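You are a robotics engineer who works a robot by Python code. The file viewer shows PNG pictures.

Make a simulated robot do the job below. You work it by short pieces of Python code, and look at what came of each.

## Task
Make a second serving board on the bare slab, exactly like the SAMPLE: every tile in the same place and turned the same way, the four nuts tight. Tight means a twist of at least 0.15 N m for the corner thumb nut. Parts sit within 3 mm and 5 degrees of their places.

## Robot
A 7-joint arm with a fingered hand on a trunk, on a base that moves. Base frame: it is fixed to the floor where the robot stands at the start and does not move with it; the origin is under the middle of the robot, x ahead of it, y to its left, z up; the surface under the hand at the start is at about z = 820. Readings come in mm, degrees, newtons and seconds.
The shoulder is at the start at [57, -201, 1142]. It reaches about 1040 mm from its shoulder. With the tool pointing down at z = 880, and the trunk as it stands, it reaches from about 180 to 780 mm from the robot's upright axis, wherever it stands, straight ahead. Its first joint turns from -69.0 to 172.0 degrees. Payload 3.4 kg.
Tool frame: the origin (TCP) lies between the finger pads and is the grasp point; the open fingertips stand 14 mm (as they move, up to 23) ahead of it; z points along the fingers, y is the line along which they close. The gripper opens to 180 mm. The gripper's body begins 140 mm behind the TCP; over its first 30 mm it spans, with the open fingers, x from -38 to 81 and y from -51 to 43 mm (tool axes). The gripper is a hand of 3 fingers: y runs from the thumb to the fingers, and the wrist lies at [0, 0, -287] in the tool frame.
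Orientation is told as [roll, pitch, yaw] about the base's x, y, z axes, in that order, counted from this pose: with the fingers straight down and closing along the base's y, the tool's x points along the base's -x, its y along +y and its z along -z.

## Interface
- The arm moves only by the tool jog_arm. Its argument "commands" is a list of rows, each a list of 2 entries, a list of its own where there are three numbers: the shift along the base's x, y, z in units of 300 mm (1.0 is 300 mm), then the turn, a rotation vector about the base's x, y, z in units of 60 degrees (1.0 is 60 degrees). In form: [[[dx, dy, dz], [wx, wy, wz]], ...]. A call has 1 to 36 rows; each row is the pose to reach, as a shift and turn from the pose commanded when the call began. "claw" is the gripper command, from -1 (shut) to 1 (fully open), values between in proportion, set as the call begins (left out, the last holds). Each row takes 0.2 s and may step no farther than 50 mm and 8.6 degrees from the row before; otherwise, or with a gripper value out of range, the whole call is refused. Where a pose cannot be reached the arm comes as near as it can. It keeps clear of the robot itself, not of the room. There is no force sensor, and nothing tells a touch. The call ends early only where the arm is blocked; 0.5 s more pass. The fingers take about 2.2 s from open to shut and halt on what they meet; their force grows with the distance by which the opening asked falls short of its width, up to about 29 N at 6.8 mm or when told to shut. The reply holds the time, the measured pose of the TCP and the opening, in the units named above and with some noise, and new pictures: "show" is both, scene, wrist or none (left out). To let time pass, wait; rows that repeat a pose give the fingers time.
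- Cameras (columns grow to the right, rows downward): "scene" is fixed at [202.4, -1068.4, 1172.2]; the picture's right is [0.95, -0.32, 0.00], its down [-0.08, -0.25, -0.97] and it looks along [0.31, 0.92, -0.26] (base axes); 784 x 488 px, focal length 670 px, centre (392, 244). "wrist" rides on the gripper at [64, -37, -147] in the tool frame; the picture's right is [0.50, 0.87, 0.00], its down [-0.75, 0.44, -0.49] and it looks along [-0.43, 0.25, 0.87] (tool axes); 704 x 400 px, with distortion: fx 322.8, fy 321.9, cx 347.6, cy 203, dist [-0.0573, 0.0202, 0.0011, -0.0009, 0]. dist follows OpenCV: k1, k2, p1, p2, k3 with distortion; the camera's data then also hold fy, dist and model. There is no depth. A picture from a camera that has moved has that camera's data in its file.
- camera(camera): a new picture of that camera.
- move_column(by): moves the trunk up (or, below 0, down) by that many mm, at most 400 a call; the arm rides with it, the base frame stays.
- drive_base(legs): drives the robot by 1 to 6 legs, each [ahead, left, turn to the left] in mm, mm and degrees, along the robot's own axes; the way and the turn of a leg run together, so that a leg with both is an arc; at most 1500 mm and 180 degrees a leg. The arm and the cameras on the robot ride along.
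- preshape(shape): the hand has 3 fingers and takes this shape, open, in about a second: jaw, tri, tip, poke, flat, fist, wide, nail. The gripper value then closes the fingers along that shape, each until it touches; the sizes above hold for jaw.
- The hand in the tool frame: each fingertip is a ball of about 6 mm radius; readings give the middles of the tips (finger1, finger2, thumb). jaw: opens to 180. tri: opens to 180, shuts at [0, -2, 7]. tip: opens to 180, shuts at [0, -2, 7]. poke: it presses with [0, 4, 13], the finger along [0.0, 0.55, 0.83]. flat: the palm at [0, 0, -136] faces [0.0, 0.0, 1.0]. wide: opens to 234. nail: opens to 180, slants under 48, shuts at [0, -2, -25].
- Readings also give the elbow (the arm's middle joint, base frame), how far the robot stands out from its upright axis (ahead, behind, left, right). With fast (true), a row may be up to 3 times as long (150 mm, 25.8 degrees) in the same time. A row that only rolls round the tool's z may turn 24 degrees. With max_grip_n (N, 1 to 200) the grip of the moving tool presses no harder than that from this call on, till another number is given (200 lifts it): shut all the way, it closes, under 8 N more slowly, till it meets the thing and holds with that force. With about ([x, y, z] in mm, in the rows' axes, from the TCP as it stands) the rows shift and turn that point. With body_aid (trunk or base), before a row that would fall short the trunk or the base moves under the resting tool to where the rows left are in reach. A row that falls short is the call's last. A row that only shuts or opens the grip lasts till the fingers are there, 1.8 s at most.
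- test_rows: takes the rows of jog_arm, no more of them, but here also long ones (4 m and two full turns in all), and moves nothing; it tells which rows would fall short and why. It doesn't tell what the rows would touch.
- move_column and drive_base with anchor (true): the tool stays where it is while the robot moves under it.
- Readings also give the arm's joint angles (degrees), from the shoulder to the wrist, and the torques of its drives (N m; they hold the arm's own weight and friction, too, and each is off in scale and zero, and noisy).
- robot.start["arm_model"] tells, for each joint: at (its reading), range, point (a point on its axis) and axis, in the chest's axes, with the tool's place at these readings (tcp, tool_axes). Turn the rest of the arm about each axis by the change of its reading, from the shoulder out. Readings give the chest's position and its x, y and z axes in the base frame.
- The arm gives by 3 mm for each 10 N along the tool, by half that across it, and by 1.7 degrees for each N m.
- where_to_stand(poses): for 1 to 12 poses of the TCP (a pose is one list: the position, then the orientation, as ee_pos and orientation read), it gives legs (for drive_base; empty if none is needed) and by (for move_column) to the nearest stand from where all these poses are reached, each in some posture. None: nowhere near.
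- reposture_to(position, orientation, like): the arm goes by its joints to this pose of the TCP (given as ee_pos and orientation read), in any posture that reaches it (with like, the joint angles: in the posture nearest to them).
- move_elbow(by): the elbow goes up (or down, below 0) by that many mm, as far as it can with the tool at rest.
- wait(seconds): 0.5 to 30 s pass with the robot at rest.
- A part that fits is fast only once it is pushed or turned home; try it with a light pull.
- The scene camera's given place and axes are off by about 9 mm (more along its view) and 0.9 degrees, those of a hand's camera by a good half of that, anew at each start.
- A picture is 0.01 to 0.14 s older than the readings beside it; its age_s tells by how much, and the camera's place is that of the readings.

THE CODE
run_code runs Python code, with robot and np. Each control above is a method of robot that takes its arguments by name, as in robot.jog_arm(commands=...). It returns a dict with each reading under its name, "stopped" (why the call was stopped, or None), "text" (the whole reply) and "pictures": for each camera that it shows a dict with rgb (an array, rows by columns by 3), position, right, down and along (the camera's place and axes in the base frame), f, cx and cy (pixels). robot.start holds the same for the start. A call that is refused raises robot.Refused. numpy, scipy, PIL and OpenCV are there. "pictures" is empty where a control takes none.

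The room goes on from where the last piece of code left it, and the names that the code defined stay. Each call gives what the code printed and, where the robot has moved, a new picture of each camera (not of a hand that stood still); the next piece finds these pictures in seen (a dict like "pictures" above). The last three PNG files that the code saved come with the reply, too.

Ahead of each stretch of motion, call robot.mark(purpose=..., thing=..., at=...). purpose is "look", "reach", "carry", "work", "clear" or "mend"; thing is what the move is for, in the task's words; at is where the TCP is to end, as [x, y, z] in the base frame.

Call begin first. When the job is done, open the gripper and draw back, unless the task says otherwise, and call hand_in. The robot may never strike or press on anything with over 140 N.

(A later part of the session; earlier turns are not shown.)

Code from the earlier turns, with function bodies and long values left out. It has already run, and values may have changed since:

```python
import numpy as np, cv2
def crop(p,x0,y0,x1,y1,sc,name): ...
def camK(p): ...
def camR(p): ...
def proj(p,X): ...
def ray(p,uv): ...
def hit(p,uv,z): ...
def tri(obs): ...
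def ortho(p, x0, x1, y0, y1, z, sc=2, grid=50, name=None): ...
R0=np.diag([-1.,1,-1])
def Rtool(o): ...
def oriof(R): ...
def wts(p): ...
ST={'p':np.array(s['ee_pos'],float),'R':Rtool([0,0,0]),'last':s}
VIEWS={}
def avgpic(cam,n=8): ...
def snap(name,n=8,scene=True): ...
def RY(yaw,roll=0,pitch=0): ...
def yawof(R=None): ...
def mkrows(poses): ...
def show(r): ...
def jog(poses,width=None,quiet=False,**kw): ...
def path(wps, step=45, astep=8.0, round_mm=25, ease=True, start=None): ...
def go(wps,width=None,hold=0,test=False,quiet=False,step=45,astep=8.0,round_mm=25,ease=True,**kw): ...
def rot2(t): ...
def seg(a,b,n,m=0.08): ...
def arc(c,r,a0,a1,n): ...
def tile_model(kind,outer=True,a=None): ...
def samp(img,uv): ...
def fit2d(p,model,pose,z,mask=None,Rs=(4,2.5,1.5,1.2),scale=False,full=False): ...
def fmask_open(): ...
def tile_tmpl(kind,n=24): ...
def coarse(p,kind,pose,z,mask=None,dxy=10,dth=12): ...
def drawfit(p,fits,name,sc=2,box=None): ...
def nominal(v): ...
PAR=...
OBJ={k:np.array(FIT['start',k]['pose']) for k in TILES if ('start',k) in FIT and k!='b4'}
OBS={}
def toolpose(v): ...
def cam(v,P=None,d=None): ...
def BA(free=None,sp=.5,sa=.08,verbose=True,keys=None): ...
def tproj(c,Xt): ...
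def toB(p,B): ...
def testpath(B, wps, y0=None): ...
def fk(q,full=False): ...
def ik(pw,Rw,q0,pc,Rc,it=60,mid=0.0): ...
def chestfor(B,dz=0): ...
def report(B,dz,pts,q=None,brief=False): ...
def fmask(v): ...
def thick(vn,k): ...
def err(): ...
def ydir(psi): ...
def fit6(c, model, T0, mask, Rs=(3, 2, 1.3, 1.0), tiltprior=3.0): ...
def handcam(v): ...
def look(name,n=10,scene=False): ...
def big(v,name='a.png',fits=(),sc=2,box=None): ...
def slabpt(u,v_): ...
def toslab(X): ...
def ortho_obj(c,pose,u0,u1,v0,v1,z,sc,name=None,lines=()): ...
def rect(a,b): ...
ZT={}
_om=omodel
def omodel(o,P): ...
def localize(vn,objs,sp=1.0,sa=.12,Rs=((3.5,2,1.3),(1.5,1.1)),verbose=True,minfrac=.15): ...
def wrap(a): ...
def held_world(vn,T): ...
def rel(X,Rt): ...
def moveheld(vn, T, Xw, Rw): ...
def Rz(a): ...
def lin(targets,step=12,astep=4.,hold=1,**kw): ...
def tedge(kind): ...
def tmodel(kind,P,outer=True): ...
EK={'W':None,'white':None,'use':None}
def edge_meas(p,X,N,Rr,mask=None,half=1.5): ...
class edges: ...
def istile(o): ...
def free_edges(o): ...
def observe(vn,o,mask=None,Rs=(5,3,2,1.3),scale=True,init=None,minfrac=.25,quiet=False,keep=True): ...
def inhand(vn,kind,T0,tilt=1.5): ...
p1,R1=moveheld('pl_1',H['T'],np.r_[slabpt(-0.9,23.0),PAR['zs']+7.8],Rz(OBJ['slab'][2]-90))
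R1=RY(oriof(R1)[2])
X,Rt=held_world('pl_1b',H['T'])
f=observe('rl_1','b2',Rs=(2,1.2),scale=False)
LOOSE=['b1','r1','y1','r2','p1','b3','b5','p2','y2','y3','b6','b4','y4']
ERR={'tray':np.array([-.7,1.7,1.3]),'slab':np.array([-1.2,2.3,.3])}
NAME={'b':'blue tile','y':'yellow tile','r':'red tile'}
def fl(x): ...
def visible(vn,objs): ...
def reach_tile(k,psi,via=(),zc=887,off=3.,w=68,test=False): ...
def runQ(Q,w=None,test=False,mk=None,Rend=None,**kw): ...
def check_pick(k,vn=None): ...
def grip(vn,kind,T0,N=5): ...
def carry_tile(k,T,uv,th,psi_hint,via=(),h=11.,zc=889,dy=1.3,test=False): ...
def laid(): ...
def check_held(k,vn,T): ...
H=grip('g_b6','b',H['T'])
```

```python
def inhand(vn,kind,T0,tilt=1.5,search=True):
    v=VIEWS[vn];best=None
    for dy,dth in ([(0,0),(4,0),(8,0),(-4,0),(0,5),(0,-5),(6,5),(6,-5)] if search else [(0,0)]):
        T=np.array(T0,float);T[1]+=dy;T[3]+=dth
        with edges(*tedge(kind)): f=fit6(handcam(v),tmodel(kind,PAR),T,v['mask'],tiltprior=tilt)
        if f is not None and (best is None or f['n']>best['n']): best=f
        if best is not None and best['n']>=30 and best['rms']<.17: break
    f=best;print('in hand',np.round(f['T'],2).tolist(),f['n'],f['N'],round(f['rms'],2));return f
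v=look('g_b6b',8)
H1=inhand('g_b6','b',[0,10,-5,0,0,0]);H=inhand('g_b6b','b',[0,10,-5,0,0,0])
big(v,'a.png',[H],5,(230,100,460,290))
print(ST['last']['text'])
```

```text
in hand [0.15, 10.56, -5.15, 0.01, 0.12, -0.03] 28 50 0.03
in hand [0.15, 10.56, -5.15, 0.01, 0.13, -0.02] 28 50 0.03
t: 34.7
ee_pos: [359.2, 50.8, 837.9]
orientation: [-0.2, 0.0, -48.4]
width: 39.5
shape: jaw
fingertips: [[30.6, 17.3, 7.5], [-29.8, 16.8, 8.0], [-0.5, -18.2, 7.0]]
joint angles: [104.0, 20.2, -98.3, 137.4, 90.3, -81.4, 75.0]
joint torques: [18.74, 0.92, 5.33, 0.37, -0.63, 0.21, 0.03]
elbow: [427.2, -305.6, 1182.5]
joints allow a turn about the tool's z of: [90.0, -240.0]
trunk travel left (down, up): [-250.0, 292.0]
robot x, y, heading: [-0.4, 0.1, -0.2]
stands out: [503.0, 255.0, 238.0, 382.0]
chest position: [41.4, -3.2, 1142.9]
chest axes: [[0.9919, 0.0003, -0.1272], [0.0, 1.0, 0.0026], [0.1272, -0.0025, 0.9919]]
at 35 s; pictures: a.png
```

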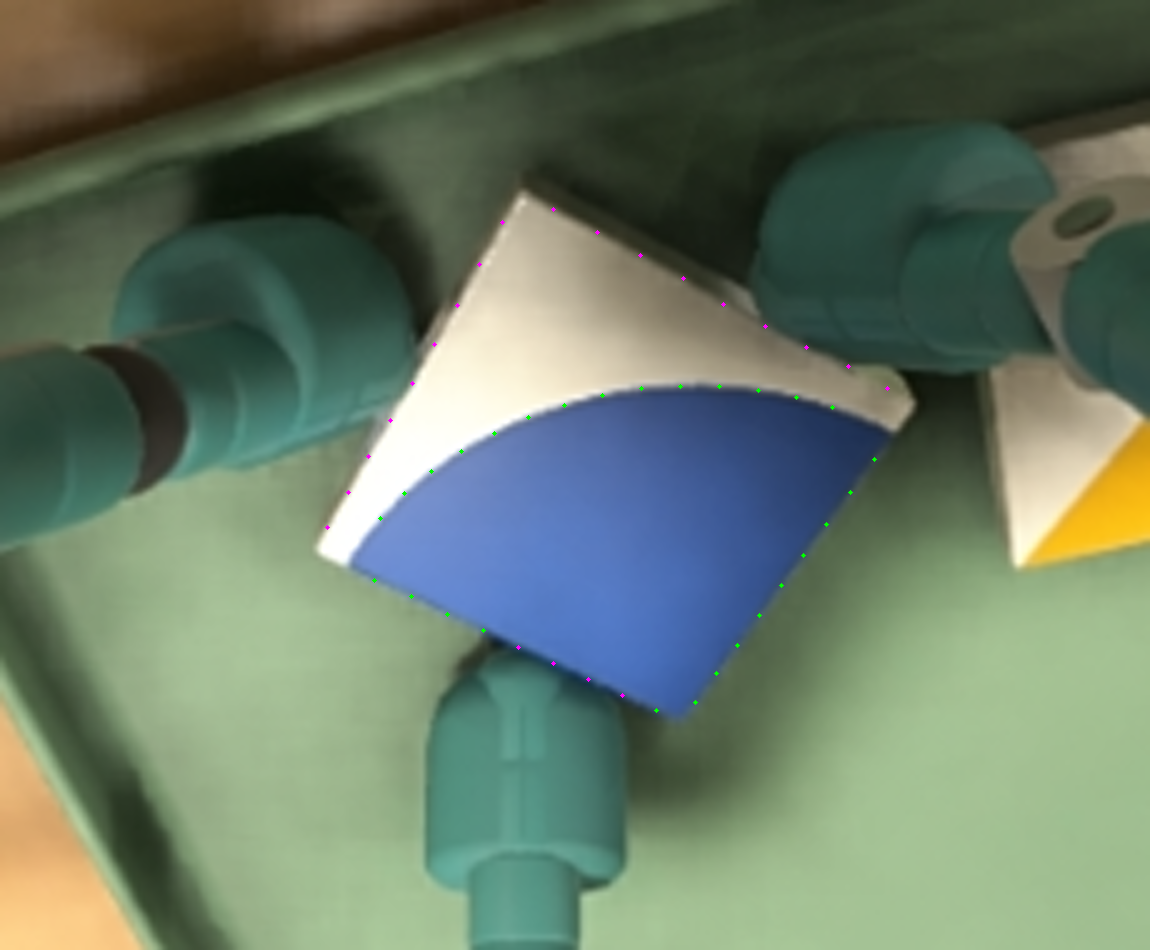

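```python
LOOSE.remove('b6')
F=localize('g_b6b',['r1','y1','r2','p1'],minfrac=.3)
for k in ('y2','r1','y1','p1'): print(OBJ[k].round(2),end=' ');observe('g_b6b',k,Rs=(3,2,1.2),scale=False,keep=False)
robot.mark(purpose='carry',thing='blue tile',at=[435,-318,848])
p=ST['p'];r=jog([(p+[0,0,4],ST['R']),(p+[0,0,12],ST['R'])])
v=look('l_b6',8);H=inhand('l_b6','b',H['T']);big(v,'a.png',[H],5,(230,100,460,290))
```

```text
g_b6b d [0.92 0.25 1.23 0.05 0.16 0.06] tcp-cmd [-0.81  2.92  2.05] ori [ -0.28   0.16 -48.4 ] {'r1': 37, 'y1': 24, 'r2': 32, 'p1': 26} cost 26.5
[372.14 123.44  -4.82] g_b6b y2 [372.33 123.5   -4.78] sc 1.0 18 48 0.12
[476.23  17.43 163.23] g_b6b r1 [476.25  17.49 163.06] sc 1.0 37 50 0.18
[567.61  89.17 -96.51] g_b6b y1 [567.48  89.04 -96.62] sc 1.0 24 48 0.19
[453.78 199.68  -5.58] g_b6b p1 [453.7 199.7  -5.7] sc 1.0 26 50 0.09
t 35.8 ee [359.9, 50.2, 850.8] ori [-0.3, 0.0, -48.4] err [-1.1  2.2  1.6] w 22.6 stop None
   tips [[27.0, 15.6, 7.2], [-26.9, 16.0, 6.4], [-0.3, -2.7, 7.2]] q [105.0, 20.5, -96.8, 137.5, 92.3, -82.0, 74.8] tau [19.12, 1.45, 5.88, 0.05, -0.58, 0.11, 0.1]
Traceback (most recent call last):
  File "code34", line 7, in <module>
    v=look('l_b6',8);H=inhand('l_b6','b',H['T']);big(v,'a.png',[H],5,(230,100,460,290))
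                       ~~~~~~^^^^^^^^^^^^^^^^^^^
  File "code33", line 9, in inhand
    f=best;print('in hand',np.round(f['T'],2).tolist(),f['n'],f['N'],round(f['rms'],2));return f
                                    ~^^^^^
TypeError: 'NoneType' object is not subscriptable
at 37 s; pictures: scene, wrist
```

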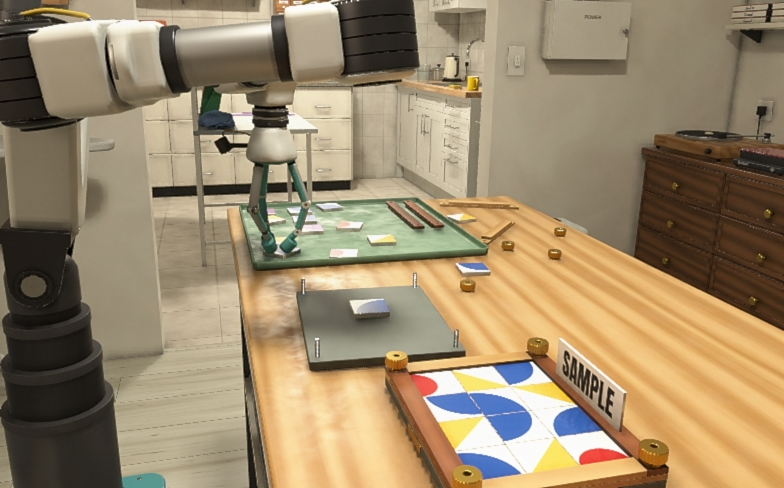

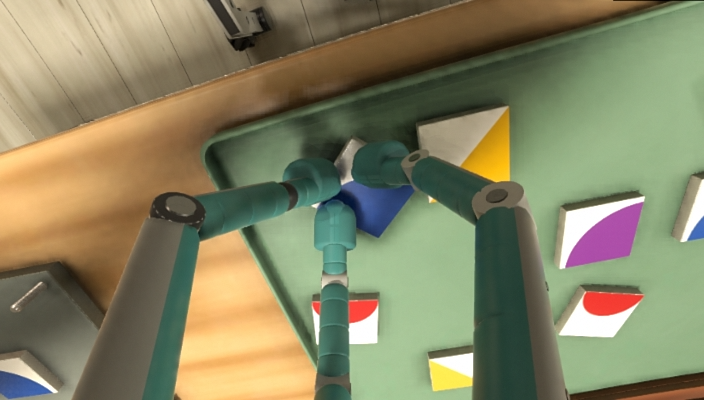

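```python
robot.mark(purpose='mend',thing='blue tile',at=[366,57,838])
r=jog([(ST['p'],ST['R'])],width=68)
v=look('m_b6',8);F=localize('m_b6',['r1','y1','r2','p1'],minfrac=.3)
cc,scr=coarse(cam(v),'b',OBJ['b6']+[8,6,0],PAR['zy'],dxy=16,dth=14);print(cc,scr)
for k in [k for k in OBS if k[1]=='b6']: OBS[k[0],'b6old']=OBS.pop(k)
OBJ['b6old']=OBJ['b6'].copy()
f=observe('m_b6','b6',init=cc,Rs=(3,2,1.2),scale=False,keep=False);OBJ['b6']=f['pose']
print(OBJ['y2']);f2=observe('m_b6','y2',Rs=(3,2,1.2),scale=False,keep=False);big(v,'a.png',[f,f2],4,(230,80,560,290))
```

```text
t 38.1 ee [360.1, 50.2, 850.9] ori [-0.3, 0.0, -48.4] err [-0.9  2.2  1.7] w 67.2 stop None
   tips [[35.0, 19.9, 7.1], [-35.6, 20.8, 7.1], [0.1, -40.5, 8.2]] q [105.1, 20.5, -96.8, 137.5, 92.3, -82.0, 74.8] tau [18.54, 1.56, 5.77, 0.44, -0.6, 0.09, -0.03]
m_b6 d [ 0.21  0.24  0.26  0.07  0.13 -0.05] tcp-cmd [-0.77  2.34  1.94] ori [ -0.31   0.19 -48.42] {'r1': 38, 'y1': 39, 'r2': 28, 'p1': 23} cost 20.1
[374.58360496  63.73217716 -48.4541627 ] 0.7923782
m_b6 b6 [375.23  64.14 -48.77] sc 1.0 32 50 0.09
[372.13936993 123.44263009  -4.81658382]
m_b6 y2 [372.31 123.54  -4.75] sc 1.0 18 48 0.07
at 38 s; pictures: scene, wrist, a.png
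```

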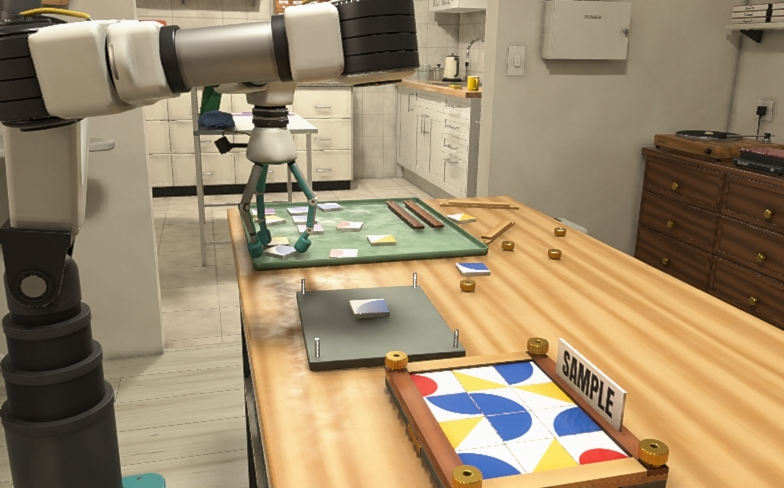

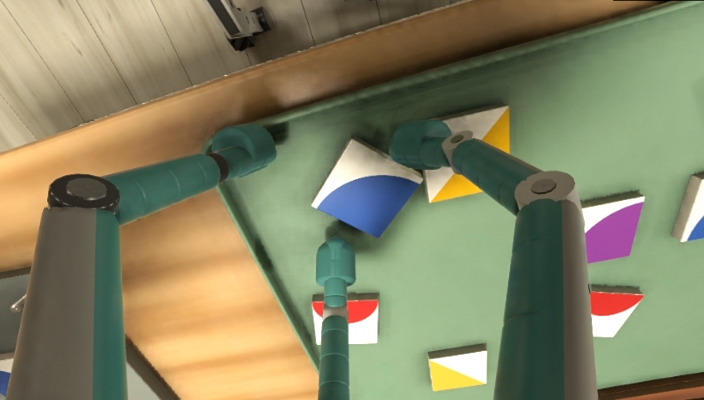

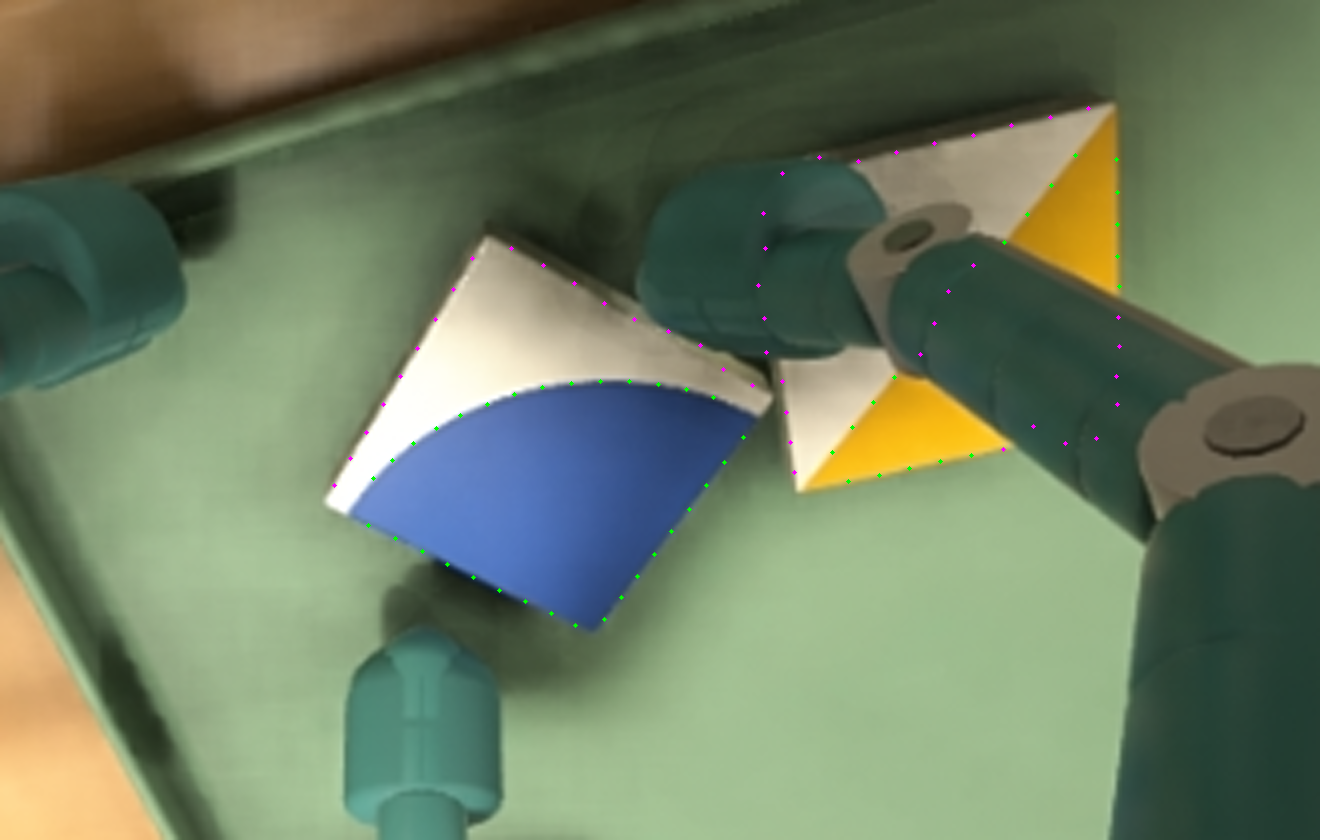

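```python
def udir(a): return np.array([np.cos(np.radians(a)),np.sin(np.radians(a))])
psi=OBJ['b6'][2]+30;e=cam(VIEWS['m_b6'])['tcp']-ST['p']
tg=np.r_[OBJ['b6'][:2]-3*udir(psi-30),PAR['zy']+4.7]-e
r=lin([(np.r_[tg[:2],ST['p'][2]-1],RY(psi)),(tg,RY(psi))],step=7,astep=7.5)
LOOSE.append('b6');H=check_pick('b6','pk_b6b');LOOSE.remove('b6')
```

```text
t 40.0 ee [374.0, 65.1, 838.6] ori [-0.2, 0.1, -18.8] err [-0.   1.   2.3] w 67.3 stop None
   tips [[35.0, 19.9, 7.1], [-35.6, 20.8, 7.1], [0.1, -40.5, 8.2]] q [103.1, 18.2, -98.0, 133.6, 90.1, -81.8, 43.8] tau [18.77, 1.99, 4.94, 0.8, -0.37, 0.21, 0.09]
pk_b6b d [-0.4   1.42  0.08  0.12  0.06  0.11] tcp-cmd [-0.66  2.51  2.34] ori [ -0.04   0.19 -18.66] {'r1': 50, 'y1': 15, 'r2': 26, 'p1': 15, 'b3': 16, 'b5': 18, 'y2': 28, 'b4': 24, 'y4': 19, 'b6': 32} cost 296.7
in hand [2.46, -1.99, -4.87, -30.02, 0.02, -0.01] 32 50 0.03
at 40 s; pictures: scene, wrist
```

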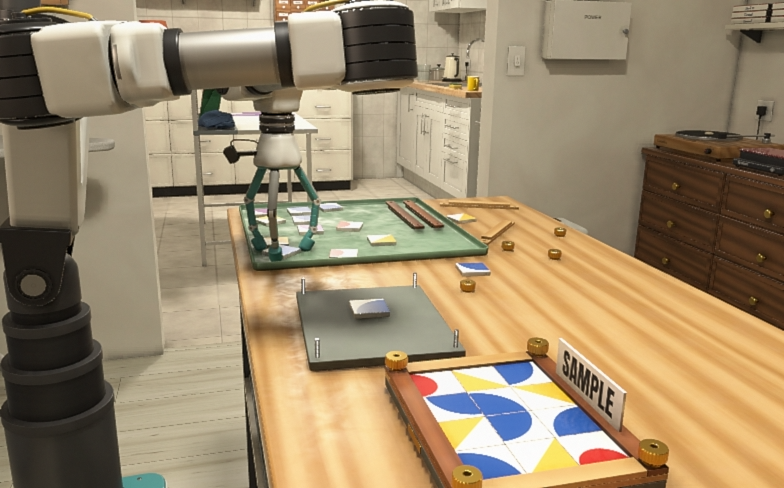

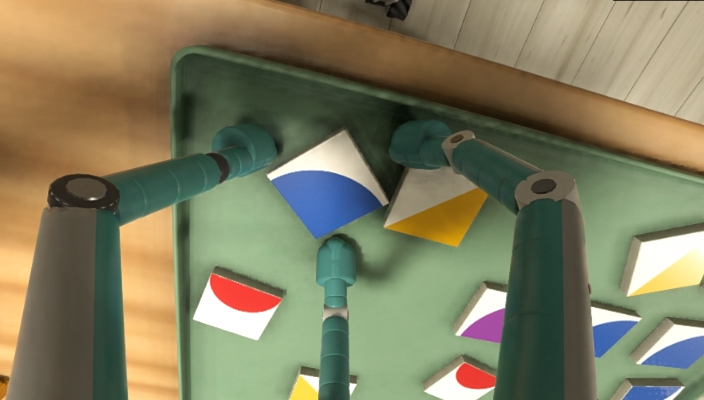

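```python
r=jog([(ST['p'],ST['R'])],width=42,max_grip_n=10)
v=look('g_b6',8);H=inhand('g_b6','b',H['T'],tilt=.5);big(v,'a.png',[H],5,(230,100,460,290))
```

```text
t 41.1 ee [374.0, 65.0, 838.5] ori [-0.1, 0.0, -18.8] err [-0.   0.9  2.2] w 49.0 stop None
   tips [[21.4, 14.4, 5.7], [-29.1, 18.1, 6.9], [-0.7, -28.5, 7.1]] q [103.1, 18.2, -98.0, 133.8, 90.0, -81.7, 43.9] tau [17.65, 1.68, 5.33, 1.51, -0.41, 0.42, -0.03]
in hand [3.26, 1.22, -5.01, -29.08, -0.12, -0.0] 28 50 0.05
at 41 s; pictures: scene, wrist, a.png
```

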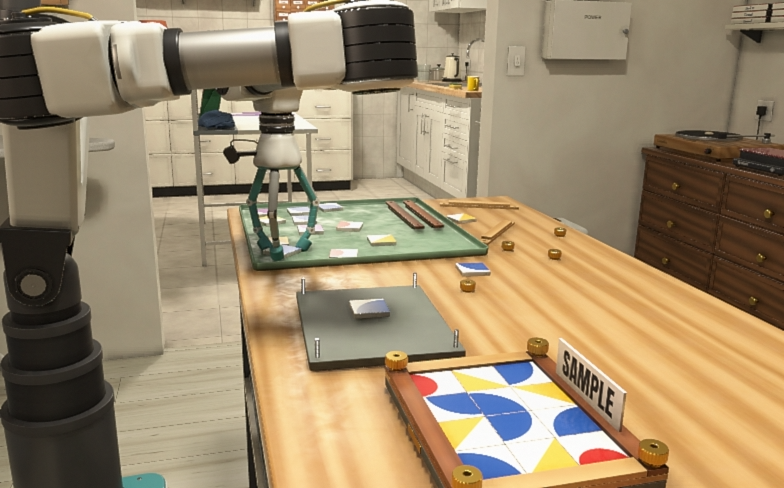

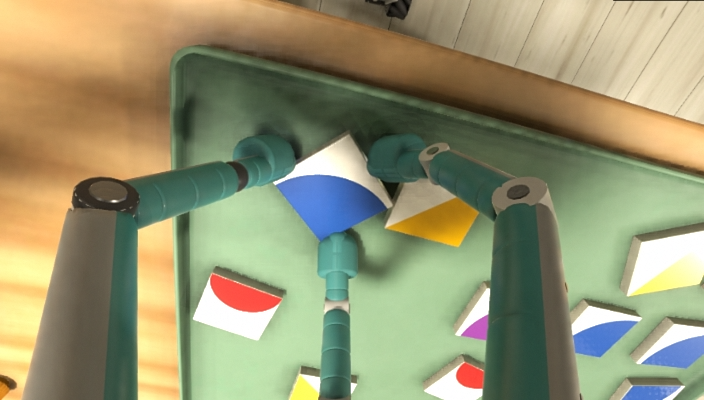

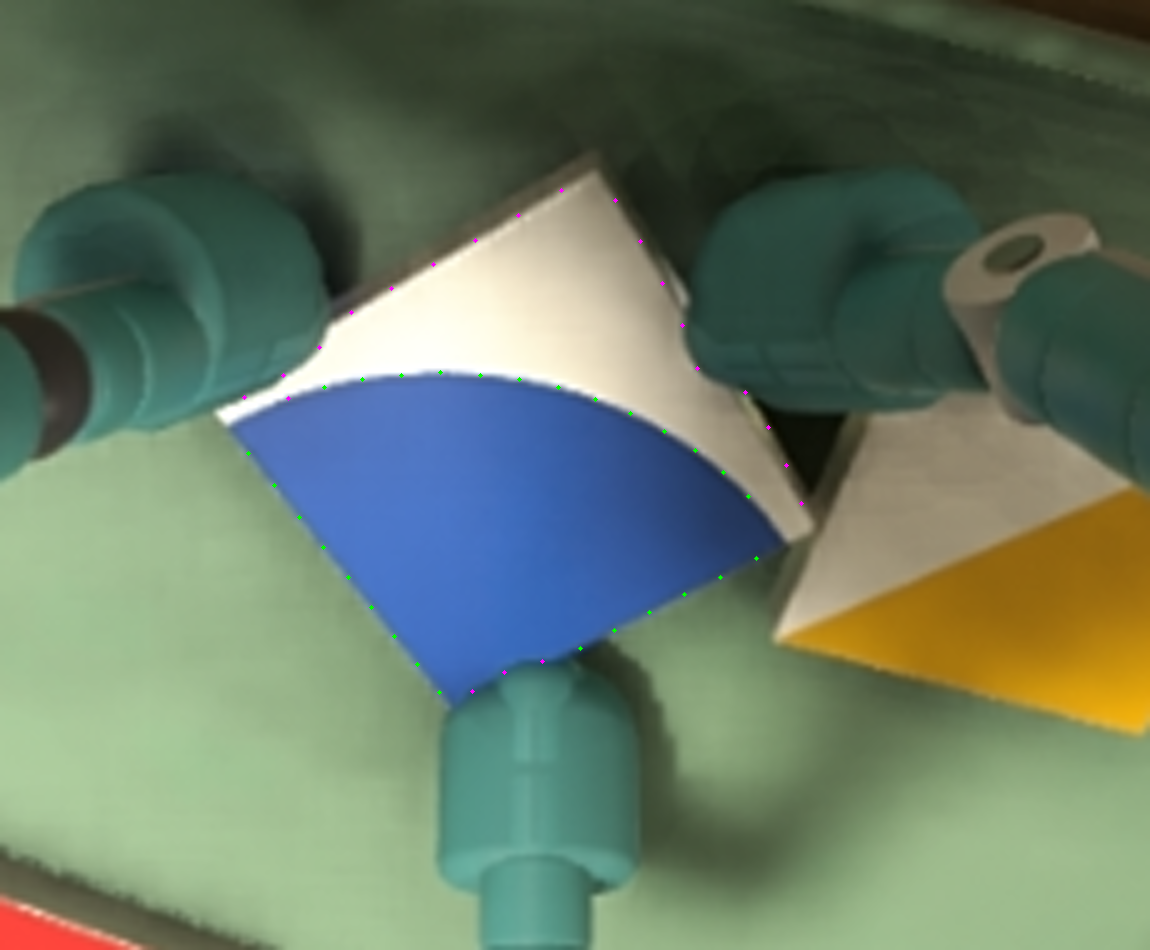

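```python
r=carry_tile('b6',H['T'],(47.9,72.2),0,23,via=[(440,-70)],dy=0,h=8)
H=check_held('b6','hp_2',H['T'])
```

```text
t 45.0 ee [494.9, -220.9, 856.8] ori [-0.2, 0.1, 22.5] err [1.1 1.7 2. ] w 49.0 stop None
   tips [[21.6, 12.9, 6.7], [-29.1, 18.1, 6.9], [-0.7, -28.5, 7.1]] q [103.5, 59.4, -96.4, 130.2, 91.6, -87.7, -41.9] tau [17.77, 0.44, 6.34, 1.09, -0.47, 0.02, 0.03]
hp_2 d [-1.65  1.1  -0.1  -0.45 -0.31 -0.21] tcp-cmd [-0.97  2.8   1.69] ori [-0.67 -0.03 22.27] {'slab': 40, 'b2': 43} cost 88.8
in hand [3.98, 0.75, -5.24, -29.68, -0.08, 0.11] 26 50 0.03
held at [48.97 72.6  17.15 -0.82] tilt [-0.21  0.73]
at 45 s; pictures: scene, wrist, a.png
```

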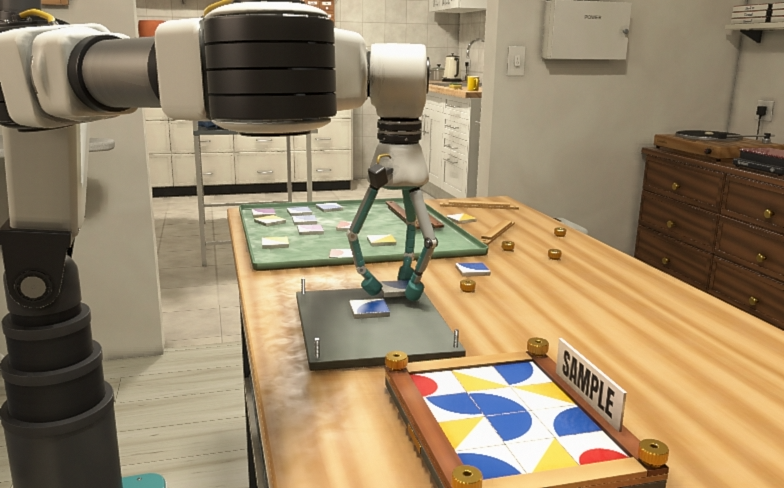

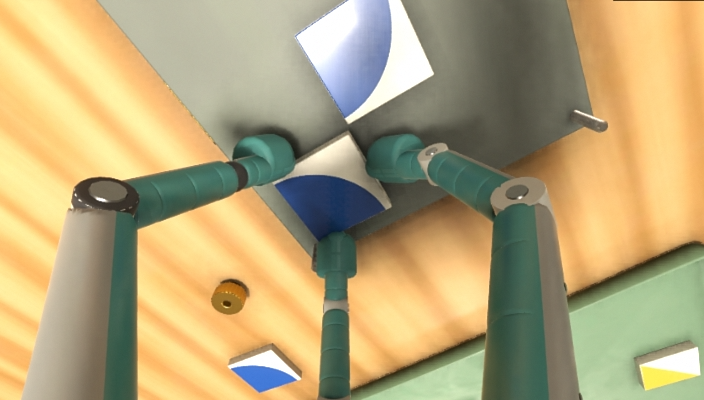

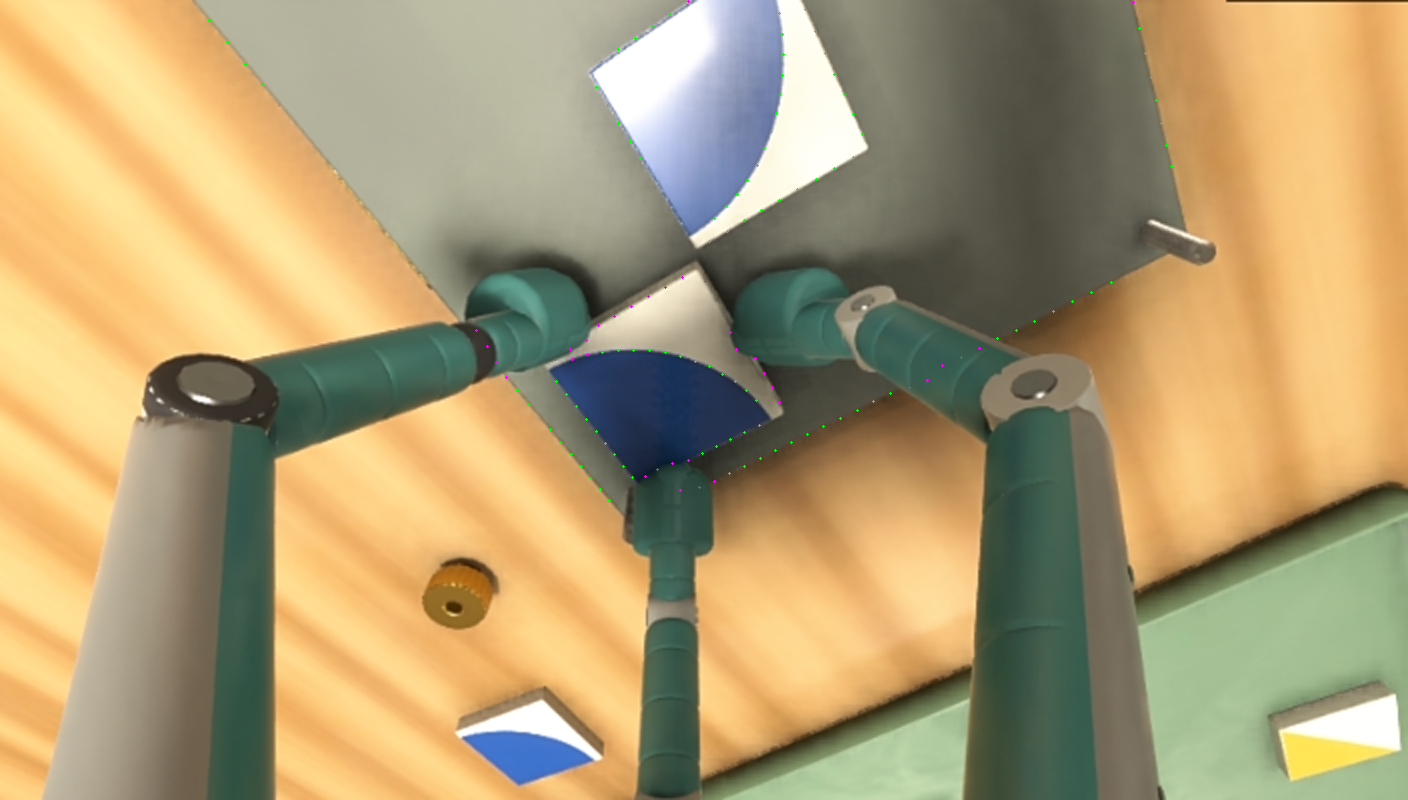

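```python
PAR['zl']=PAR['zs']+8
def omodel(o,P):
    if o in ZT: return tmodel(o[0],P)+(P['zl'],)
    return _om(o,P)
for vn in ('pl_1b','rl_1','hp_2'): observe(vn,'slab',Rs=(2,1.2))
for vn in ('rl_1','hp_2'): observe(vn,'b2',Rs=(2,1.2))
observe('hp_2','b1',Rs=(3,2,1.2));observe('hp_2','y1',Rs=(4,2,1.2))
for k in ['r1','y1','r2','p1','y2']: observe('pk_b6',k,Rs=(2,1.2),quiet=True)
sol=BA(sp=.9,sa=.1);print(OBJ['slab'],toslab(OBJ['b2']),OBJ['b2'][2]-OBJ['slab'][2])
H=inhand('hp_2','b',H['T']);X,Rt=held_world('hp_2',H['T']);print(rel(X,Rt))
```

```text
pl_1b slab [ 438.84 -283.56   -6.59] sc 0.9951 59 112 0.08
rl_1 slab [ 439.23 -284.15   -6.6 ] sc 0.9999 58 112 0.08
hp_2 slab [ 439.3  -283.93   -6.52] sc 0.9988 40 112 0.1
rl_1 b2 [ 440.98 -260.83  -96.08] sc 1.0048 50 50 0.1
hp_2 b2 [ 441.05 -261.02  -97.03] sc 1.0134 43 50 0.15
hp_2 b1 [ 668.33 -105.41   -8.92] sc 0.9987 32 50 0.21
hp_2 y1 failed
cx=5.47±0.42 cy=3.83±0.40 cz=-1.20±0.80 ca=-0.02±0.04 cb=-0.57±0.06 cc=-0.51±0.08 TS=47.64±0.08 QR=0.92±0.00 HR=0.50±0.00 pitch=48.62±0.19 zt=828.86±0.95 zy=833.59±0.94 zs=833.67±0.98 zsamp=841.66±1.42 SL=233.90±0.49 SW=185.71±0.39 nr=12.00±30.00 zn=832.00±30.00 ins=0.22±0.04 zl=843.59±0.95
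g_b2 [-0.43 -0.24  0.87  0.01 -0.01  0.02]
h_b2 [ 1.02  0.07 -0.27  0.    0.03 -0.01]
hp_1 [ 0.41 -0.12 -0.42  0.1  -0.04  0.11]
hp_2 [-1.    0.54 -0.51  0.03  0.01 -0.05]
pk_b6 [ 0.67 -0.09  1.48  0.08  0.14  0.05]
pl_1 [ 0.29  0.55  0.59  0.03 -0.02  0.01]
pl_1b [ 0.4   0.43  0.63  0.03 -0.    0.  ]
rl_1 [ 0.03 -0.68 -0.63  0.06  0.06  0.  ]
sample0 [-0.04 -1.09 -0.13  0.02  0.04 -0.04]
slab0 [-0.26  0.12 -0.91  0.06  0.01 -0.09]
start [-0.46  0.59  0.16  0.07  0.   -0.02]
t_b2 [-0.61 -0.18 -0.56  0.02 -0.13  0.01]
rms 0.128 cost 168.8
[ 439.26599005 -284.16642353   -6.58460468] [-0.26779941 22.60256516] -89.96945905416736
in hand [3.93, 0.92, -5.2, -29.66, -0.08, 0.1] 26 50 0.03
[49.47578814 72.27657064 17.18733514 -0.65497059]
at 45 s; pictures: none, as the robot has not moved
```

```python
_em=edge_meas
def edge_meas(p,X,N,Rr,mask=None,half=1.5):
    off,ok,uv,st=_em(p,X,N,Rr,mask,half)
    if EK['W'] is not None and EK['white'] is not None and not EK['white'].all():
        has=abs(EK['W']).sum(1)>0
        ins=samp(p['rgb'].astype(np.float32),proj(p,(X+(off-2.0*np.where(EK['W']@[1,1,-2.]<-1,1,1))[:,None]*N)[None]))[0]
        out=samp(p['rgb'].astype(np.float32),proj(p,(X+(off+2.0)[:,None]*N)[None]))[0]
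        ch=np.maximum(np.ptp(ins,axis=1),np.ptp(out,axis=1))
        ok=ok&~(has&((ch<45)|(st<18)))
    return off,ok,uv,st
for k in list(OBS): observe(*k,Rs=(1.6,1.2),quiet=True,minfrac=.15)
sol=BA(sp=.9,sa=.1,verbose=False);print({k:round(v,2) for k,v in PAR.items()});print(OBJ['slab'],toslab(OBJ['b2']),OBJ['b2'][2]-OBJ['slab'][2])
fs=[observe(vn,'b2',Rs=(1.6,1.2),keep=False) for vn in ('rl_1','hp_2')]
big(VIEWS['hp_2'],'a.png',[fs[1]],6,(280,0,450,140))
H=inhand('hp_2','b',H['T']);X,Rt=held_world('hp_2',H['T']);print(rel(X,Rt))
```

```text
{'cx': 5.49, 'cy': 3.88, 'cz': -1.2, 'ca': -0.03, 'cb': -0.56, 'cc': -0.51, 'TS': 47.64, 'QR': 0.92, 'HR': 0.5, 'pitch': 48.63, 'zt': 828.89, 'zy': 833.64, 'zs': 833.48, 'zsamp': 841.71, 'SL': 234.07, 'SW': 185.87, 'nr': 12.0, 'zn': 832.0, 'ins': 0.23, 'zl': 843.12}
[ 439.25547838 -284.14460244   -6.5802116 ] [-0.34139964 22.76656451] -90.03647925232897
rl_1 b2 [ 441.46 -261.52  -96.1 ] sc 0.998 50 50 0.08
hp_2 b2 [ 441.54 -261.5   -97.04] sc 1.0011 34 50 0.09
in hand [3.94, 0.91, -5.22, -29.61, 0.02, 0.16] 15 50 0.03
[49.4778776  72.24349092 17.3830123  -0.60436492]
at 45 s; pictures: a.png
```

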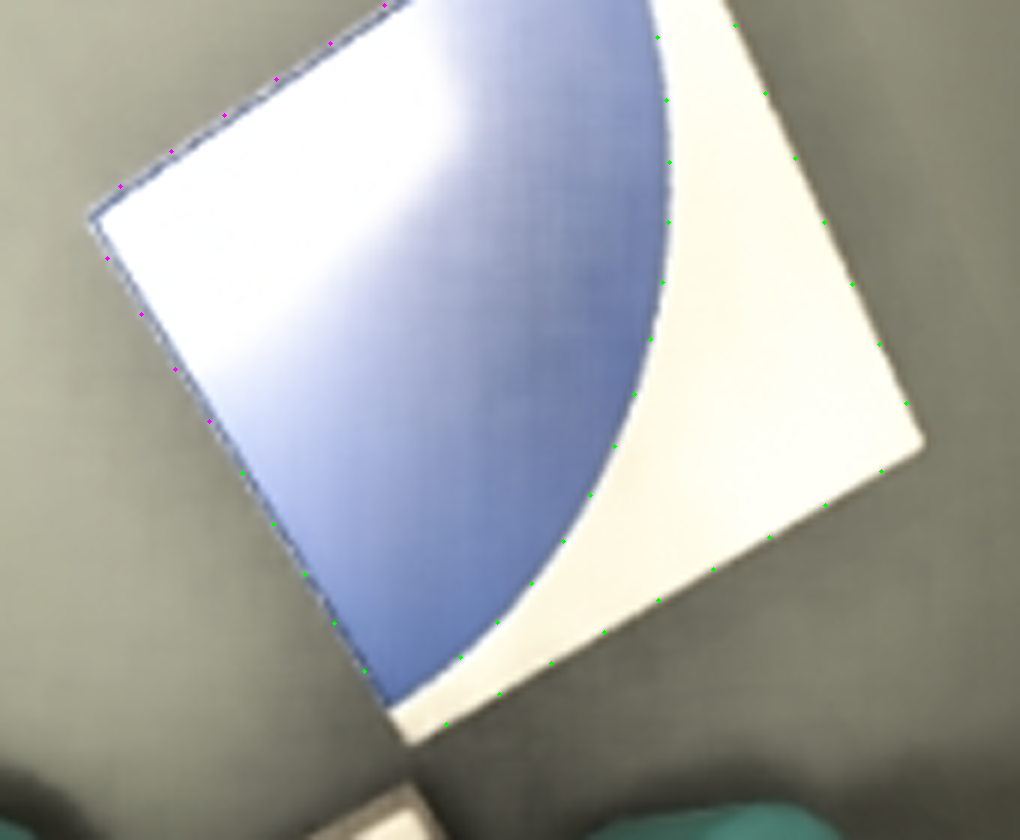

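```python
OBJ['b2first']=OBJ['b2'].copy();OBS['rl_1','b2first']=OBS.pop(('rl_1','b2'));ZT['b2first']=0
sol=BA(sp=.9,sa=.1,verbose=False);print({k:round(v,2) for k,v in PAR.items()});ZT.pop('b2first');OBS.pop(('rl_1','b2first'))
def sl(o): return np.r_[toslab(OBJ[o]),wrap(OBJ[o][2]-OBJ['slab'][2])].round(2)
print(OBJ['slab'],sl('b2first'),sl('b2'))
def edge_meas(p,X,N,Rr,mask=None,half=1.5):
    off,ok,uv,st=_em(p,X,N,Rr,mask,half)
    if EK['W'] is not None and EK['white'] is not None and not EK['white'].all():
        has=abs(EK['W']).sum(1)>0;img=p['rgb'].astype(np.float32)
        a=samp(img,proj(p,(X+(off-2.0)[:,None]*N)[None]))[0];b=samp(img,proj(p,(X+(off+2.0)[:,None]*N)[None]))[0]
        ok=ok&~(has&((np.minimum(a.min(1),999)>225)&(np.arange(len(X))<36)|(st<8)))
    return off,ok,uv,st
def rel(X,Rt): return np.r_[toslab(X),X[2]-PAR['zl'],wrap(np.degrees(np.arctan2(Rt[1,0],Rt[0,0]))-OBJ['slab'][2])]
H=inhand('hp_2','b',H['T']);X,Rt=held_world('hp_2',H['T']);print(rel(X,Rt))
```

```text
{'cx': 5.39, 'cy': 3.87, 'cz': -1.2, 'ca': -0.03, 'cb': -0.58, 'cc': -0.5, 'TS': 47.67, 'QR': 0.92, 'HR': 0.5, 'pitch': 48.64, 'zt': 828.79, 'zy': 833.47, 'zs': 833.89, 'zsamp': 841.51, 'SL': 233.66, 'SW': 185.53, 'nr': 12.0, 'zn': 832.0, 'ins': 0.23, 'zl': 842.99}
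[ 439.27115613 -284.15315529   -6.56892675] [ -0.63  22.91 -89.48] [ -0.27  22.81 -90.49]
in hand [3.99, 0.95, -5.22, -29.65, -0.09, 0.1] 26 50 0.03
[49.52826623 72.25641933  7.91205653 -0.65911385]
at 45 s; pictures: none, as the robot has not moved
```

```python
def survey(vn,verbose=True,skip=()):
    # localize on the slab and the laid tiles, then re-measure each laid tile
    F=localize(vn,['slab']+[k for k in visible(vn,laid()) if k not in skip],verbose=verbose);out={}
    for k in visible(vn,laid()):
        f=observe(vn,k,Rs=(3,2,1.2),scale=False,quiet=True,keep=False,minfrac=.3)
        if f: out[k]=f
    if verbose: print('   ',' | '.join(f"{k} {np.r_[toslab(f['pose']),wrap(f['pose'][2]-OBJ['slab'][2]+45)%90-45].round(1).tolist()} n{f['n']}" for k,f in out.items()))
    return F,out
def check_held(k,vn,T,pic=True):
    v=look(vn,10);F,S=survey(vn);H=inhand(vn,k[0],T);X,Rt=held_world(vn,H['T'])
    print('held at',rel(X,Rt).round(2),'tilt',np.degrees(Rt[:2,2]).round(2))
    if pic: big(v,fits=[H]+list(F.values()))
    H['S']=S;H['rel']=rel(X,Rt);H['vn']=vn;return H
def place_to(H,uv,th,dz=-.2,via=None,hold=1):
    tg=[]
    for q in ([via] if via is not None else [])+[(uv[0],uv[1],dz)]:
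        p1,R1=moveheld(H['vn'],H['T'],np.r_[slabpt(q[0],q[1]),PAR['zl']+q[2]],Rz(OBJ['slab'][2]+th));tg.append((p1,RY(oriof(R1)[2])))
    return lin(tg,step=6,hold=hold)
def release(k,H,w=64):
    X,Rt=held_world(H['vn'],H['T'])
    robot.mark(purpose='clear',thing=NAME[k[0]],at=fl(ST['p']+[0,0,45]))
    r=jog([(ST['p'],ST['R'])],width=w)
    for q in [q for q in OBS if q[1]==k]: OBS.pop(q)
    ZT[k]=0;OBJ[k]=np.r_[X[:2],np.degrees(np.arctan2(Rt[1,0],Rt[0,0]))]
    vn='rl_'+k;v=look(vn,10);F,S=survey(vn,skip=(k,))
    if k in S: OBJ[k]=S[k]['pose']
    big(v,'b.png',list(S.values()));return S
r=place_to(H,(48.2,71.9),0)
H=check_held('b6','pl_2',H['T'],pic=False)
if np.abs(H['rel'][:2]-[48.2,71.9]).max()<.6 and abs(H['rel'][2])<1: S=release('b6',H)
```

```text
Traceback (most recent call last):
  File "code42", line 29, in <module>
    r=place_to(H,(48.2,71.9),0)
  File "code42", line 18, in place_to
    p1,R1=moveheld(H['vn'],H['T'],np.r_[slabpt(q[0],q[1]),PAR['zl']+q[2]],Rz(OBJ['slab'][2]+th));tg.append((p1,RY(oriof(R1)[2])))
                   ~^^^^^^
KeyError: 'vn'
at 45 s; pictures: none, as the robot has not moved
```

```python
H['vn']='hp_2'
r=place_to(H,(48.2,71.9),0)
H=check_held('b6','pl_2',H['T'],pic=False)
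if np.abs(H['rel'][:2]-[48.2,71.9]).max()<.6 and abs(H['rel'][2])<1: S=release('b6',H)
```

```text
t 45.9 ee [490.4, -220.3, 849.4] ori [-0.1, 0.2, 23.0] err [-2.   2.6  2.7] w 49.0 stop None
   tips [[21.6, 12.9, 6.7], [-29.1, 18.1, 6.9], [-0.7, -28.5, 7.1]] q [102.6, 59.6, -96.7, 130.5, 90.7, -87.1, -42.2] tau [16.54, -0.49, 6.03, 0.99, -0.76, 0.18, 0.08]
pl_2 d [ 0.71 -0.22 -0.65  0.04  0.02 -0.07] tcp-cmd [-1.13  2.31  1.97] ori [-0.05  0.19 22.92] {'slab': 42, 'b2': 35} cost 8.6
    b2 [-0.3, 22.8, -0.4] n35
in hand [3.69, 0.89, -4.75, -29.67, -0.29, 0.42] 26 50 0.03
held at [47.15 71.7   0.86 -0.18] tilt [0.42 0.55]
at 46 s; pictures: scene, wrist
```

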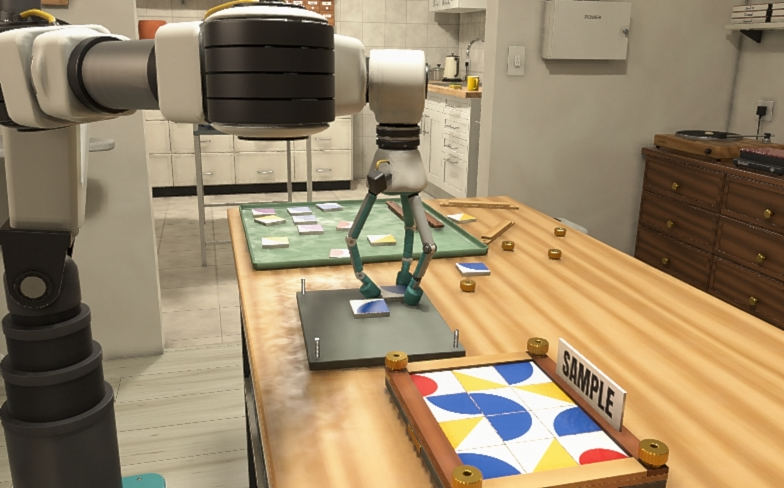

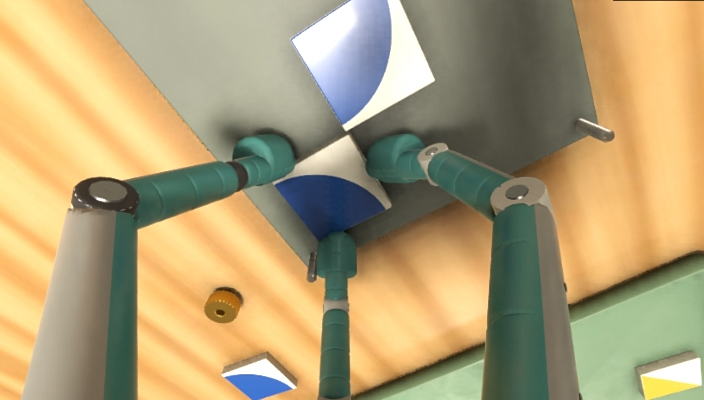

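```python
def nudge(du,dv,dz=0,dth=0,hold=0):
    d=np.r_[rot2(OBJ['slab'][2])@[du,dv],dz];return lin([(ST['p']+d,Rz(dth)@ST['R'])],hold=hold)
r=nudge(1.1,.2,-.4)
S=release('b6',H)
```

```text
t 46.6 ee [493.7, -220.3, 848.8] ori [-0.1, 0.3, 22.9] err [0.2 2.5 2.5] w 48.9 stop None
   tips [[21.6, 12.9, 6.7], [-29.1, 18.1, 6.9], [-0.7, -28.5, 7.1]] q [102.5, 59.5, -96.7, 130.2, 90.6, -87.0, -42.4] tau [16.03, -0.29, 5.8, 0.08, -0.73, 0.2, -0.13]
t 47.7 ee [493.8, -220.2, 848.7] ori [-0.1, 0.3, 22.9] err [0.3 2.6 2.4] w 66.2 stop None
   tips [[31.6, 19.3, 6.8], [-36.3, 21.9, 6.9], [0.2, -38.9, 7.2]] q [102.5, 59.5, -96.7, 130.2, 90.6, -87.0, -42.4] tau [16.53, -0.6, 5.98, 0.54, -0.59, 0.15, -0.02]
rl_b6 d [-0.23 -0.29 -0.73  0.01 -0.05 -0.02] tcp-cmd [-0.22  2.1   1.57] ori [-0.04  0.15 22.9 ] {'slab': 43, 'b2': 35} cost 7.4
    b2 [-0.3, 22.8, -0.5] n35 | b6 [49.1, 71.4, 0.1] n32
at 48 s; pictures: scene, wrist, b.png
```

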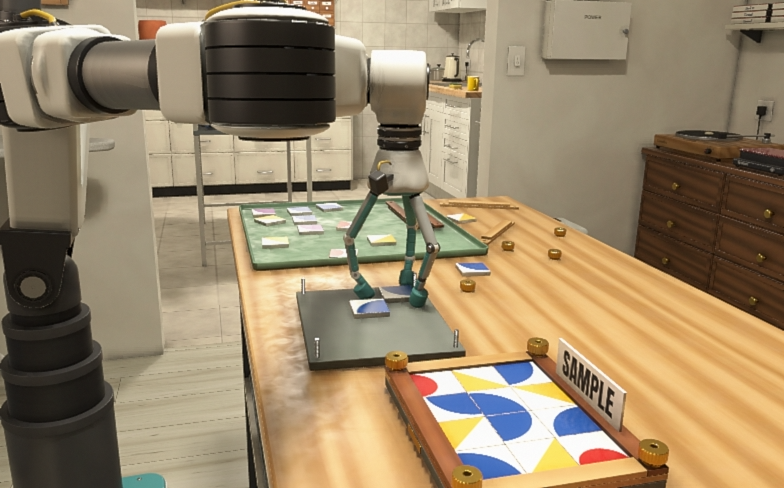

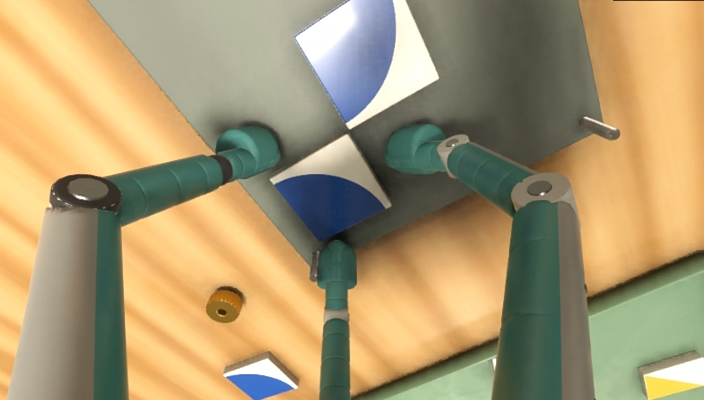

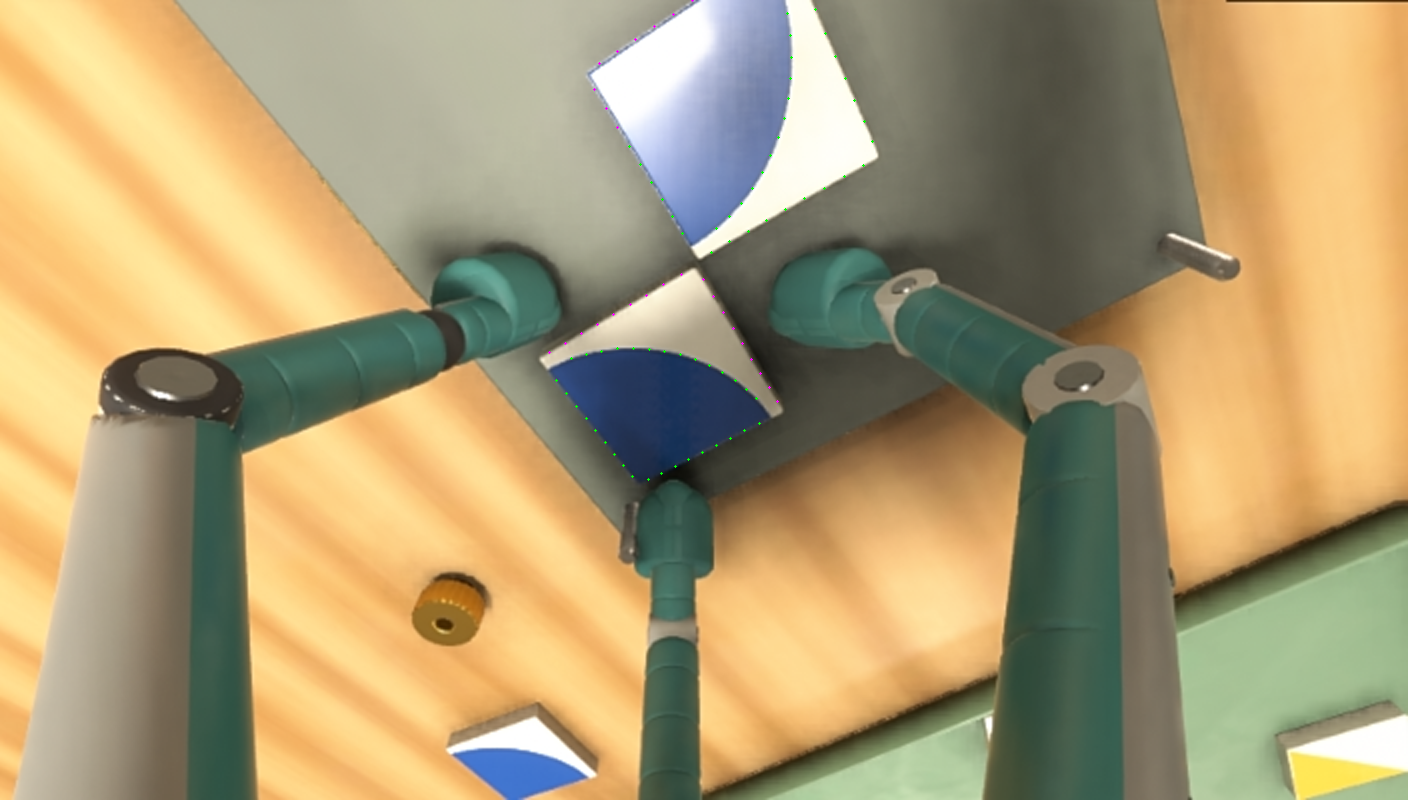

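```python
ERR['slab']=np.array([-1.,2.4,1.0])
def reach_tile(k,normal,fd,psi_hint,via=(),zc=889,off=3.,w=68,test=False,err=None):
    # normal: world direction of the free face; fd: its direction in the hand frame
    psi=psi_hint+wrap(normal-fd-psi_hint)
    top=PAR['zt'] if k in('b1','y3') else PAR['zy']
    tg=np.r_[OBJ[k][:2]-off*udir(normal),top+4.7]-(ERR['tray'] if err is None else err);p=ST['p'];y=ST['yaw']
    p0=p+[0,0,22];zc0=max(zc,p0[2]+18)
    pts=[np.r_[p[:2],zc0]]+[np.r_[q,zc] for q in via]+[np.r_[tg[:2],zc-6]]
    Ls=np.r_[0,np.cumsum([np.linalg.norm(pts[i+1]-pts[i]) for i in range(len(pts)-1)])]
    wps=[(q,y+(psi-y)*l/Ls[-1]) for q,l in zip(pts,Ls)]+[(tg+[0,0,22],psi)]
    Q=path(wps,round_mm=16,start=(p0,y))
    Q=np.vstack([np.r_[p+[0,0,5],y],np.r_[p+[0,0,12],y],np.r_[p0,y],Q,np.r_[tg+[0,0,12],psi],np.r_[tg+[0,0,5],psi],np.r_[tg,psi],np.r_[tg,psi]])
    return runQ(Q,w,test,('reach',NAME[k[0]],tg))
def check_pick(k,vn=None):
    vn=vn or 'pk_'+k;v=look(vn,8);c=cam(v)
    near=[o for o in visible(vn,LOOSE) if np.linalg.norm(OBJ[o][:2]-c['tcp'][:2])<200]
    F=localize(vn,near,minfrac=.3);c=cam(v)
    th=wrap(OBJ[k][2]-ST['yaw']);X=(c['Rt']@R0).T@(np.r_[OBJ[k][:2],omodel(k,PAR)[2]]-c['tcp'])
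    return inhand(vn,k[0],np.r_[X,th,0,0],tilt=.3)
def grip(k,H,w=43,N=9):
    r=jog([(ST['p'],ST['R'])],width=w,max_grip_n=N);v=look('g_'+k,8);H=inhand('g_'+k,k[0],H['T'],tilt=.5)
    t=np.array(r['fingertips'])@R0;L=(t[:,:2]-H['T'][:2])@rot2(H['T'][3]);pen=30.05-abs(L).max(1);print('pad depth',pen.round(1));H['pen']=pen
    if k in LOOSE: LOOSE.remove(k)
    return H
ERR['tray']=np.array([-.7,2.4,1.6])
r=reach_tile('b1',OBJ['b1'][2]+90,-30,110)
H=check_pick('b1')
```

```text
t 51.9 ee [667.4, -108.4, 834.8] ori [0.4, -0.2, 110.6] err [-0.3  2.4  2.9] w 68.1 stop None
   tips [[34.3, 19.5, 6.5], [-35.5, 20.4, 7.8], [-0.7, -41.2, 6.7]] q [97.5, 30.1, -93.2, 90.9, 90.3, -87.2, -139.7] tau [22.8, 0.49, 5.98, 0.44, -0.73, 0.41, -0.04]
pk_b1 d [ 1.22  0.09 -1.02 -0.03  0.03 -0.06] tcp-cmd [0.57 2.21 1.95] ori [  0.44  -0.12 110.49] {'b1': 41} cost 2.9
in hand [3.15, -0.41, -4.98, -119.89, -0.6, 0.01] 41 50 0.05
at 52 s; pictures: scene, wrist
```

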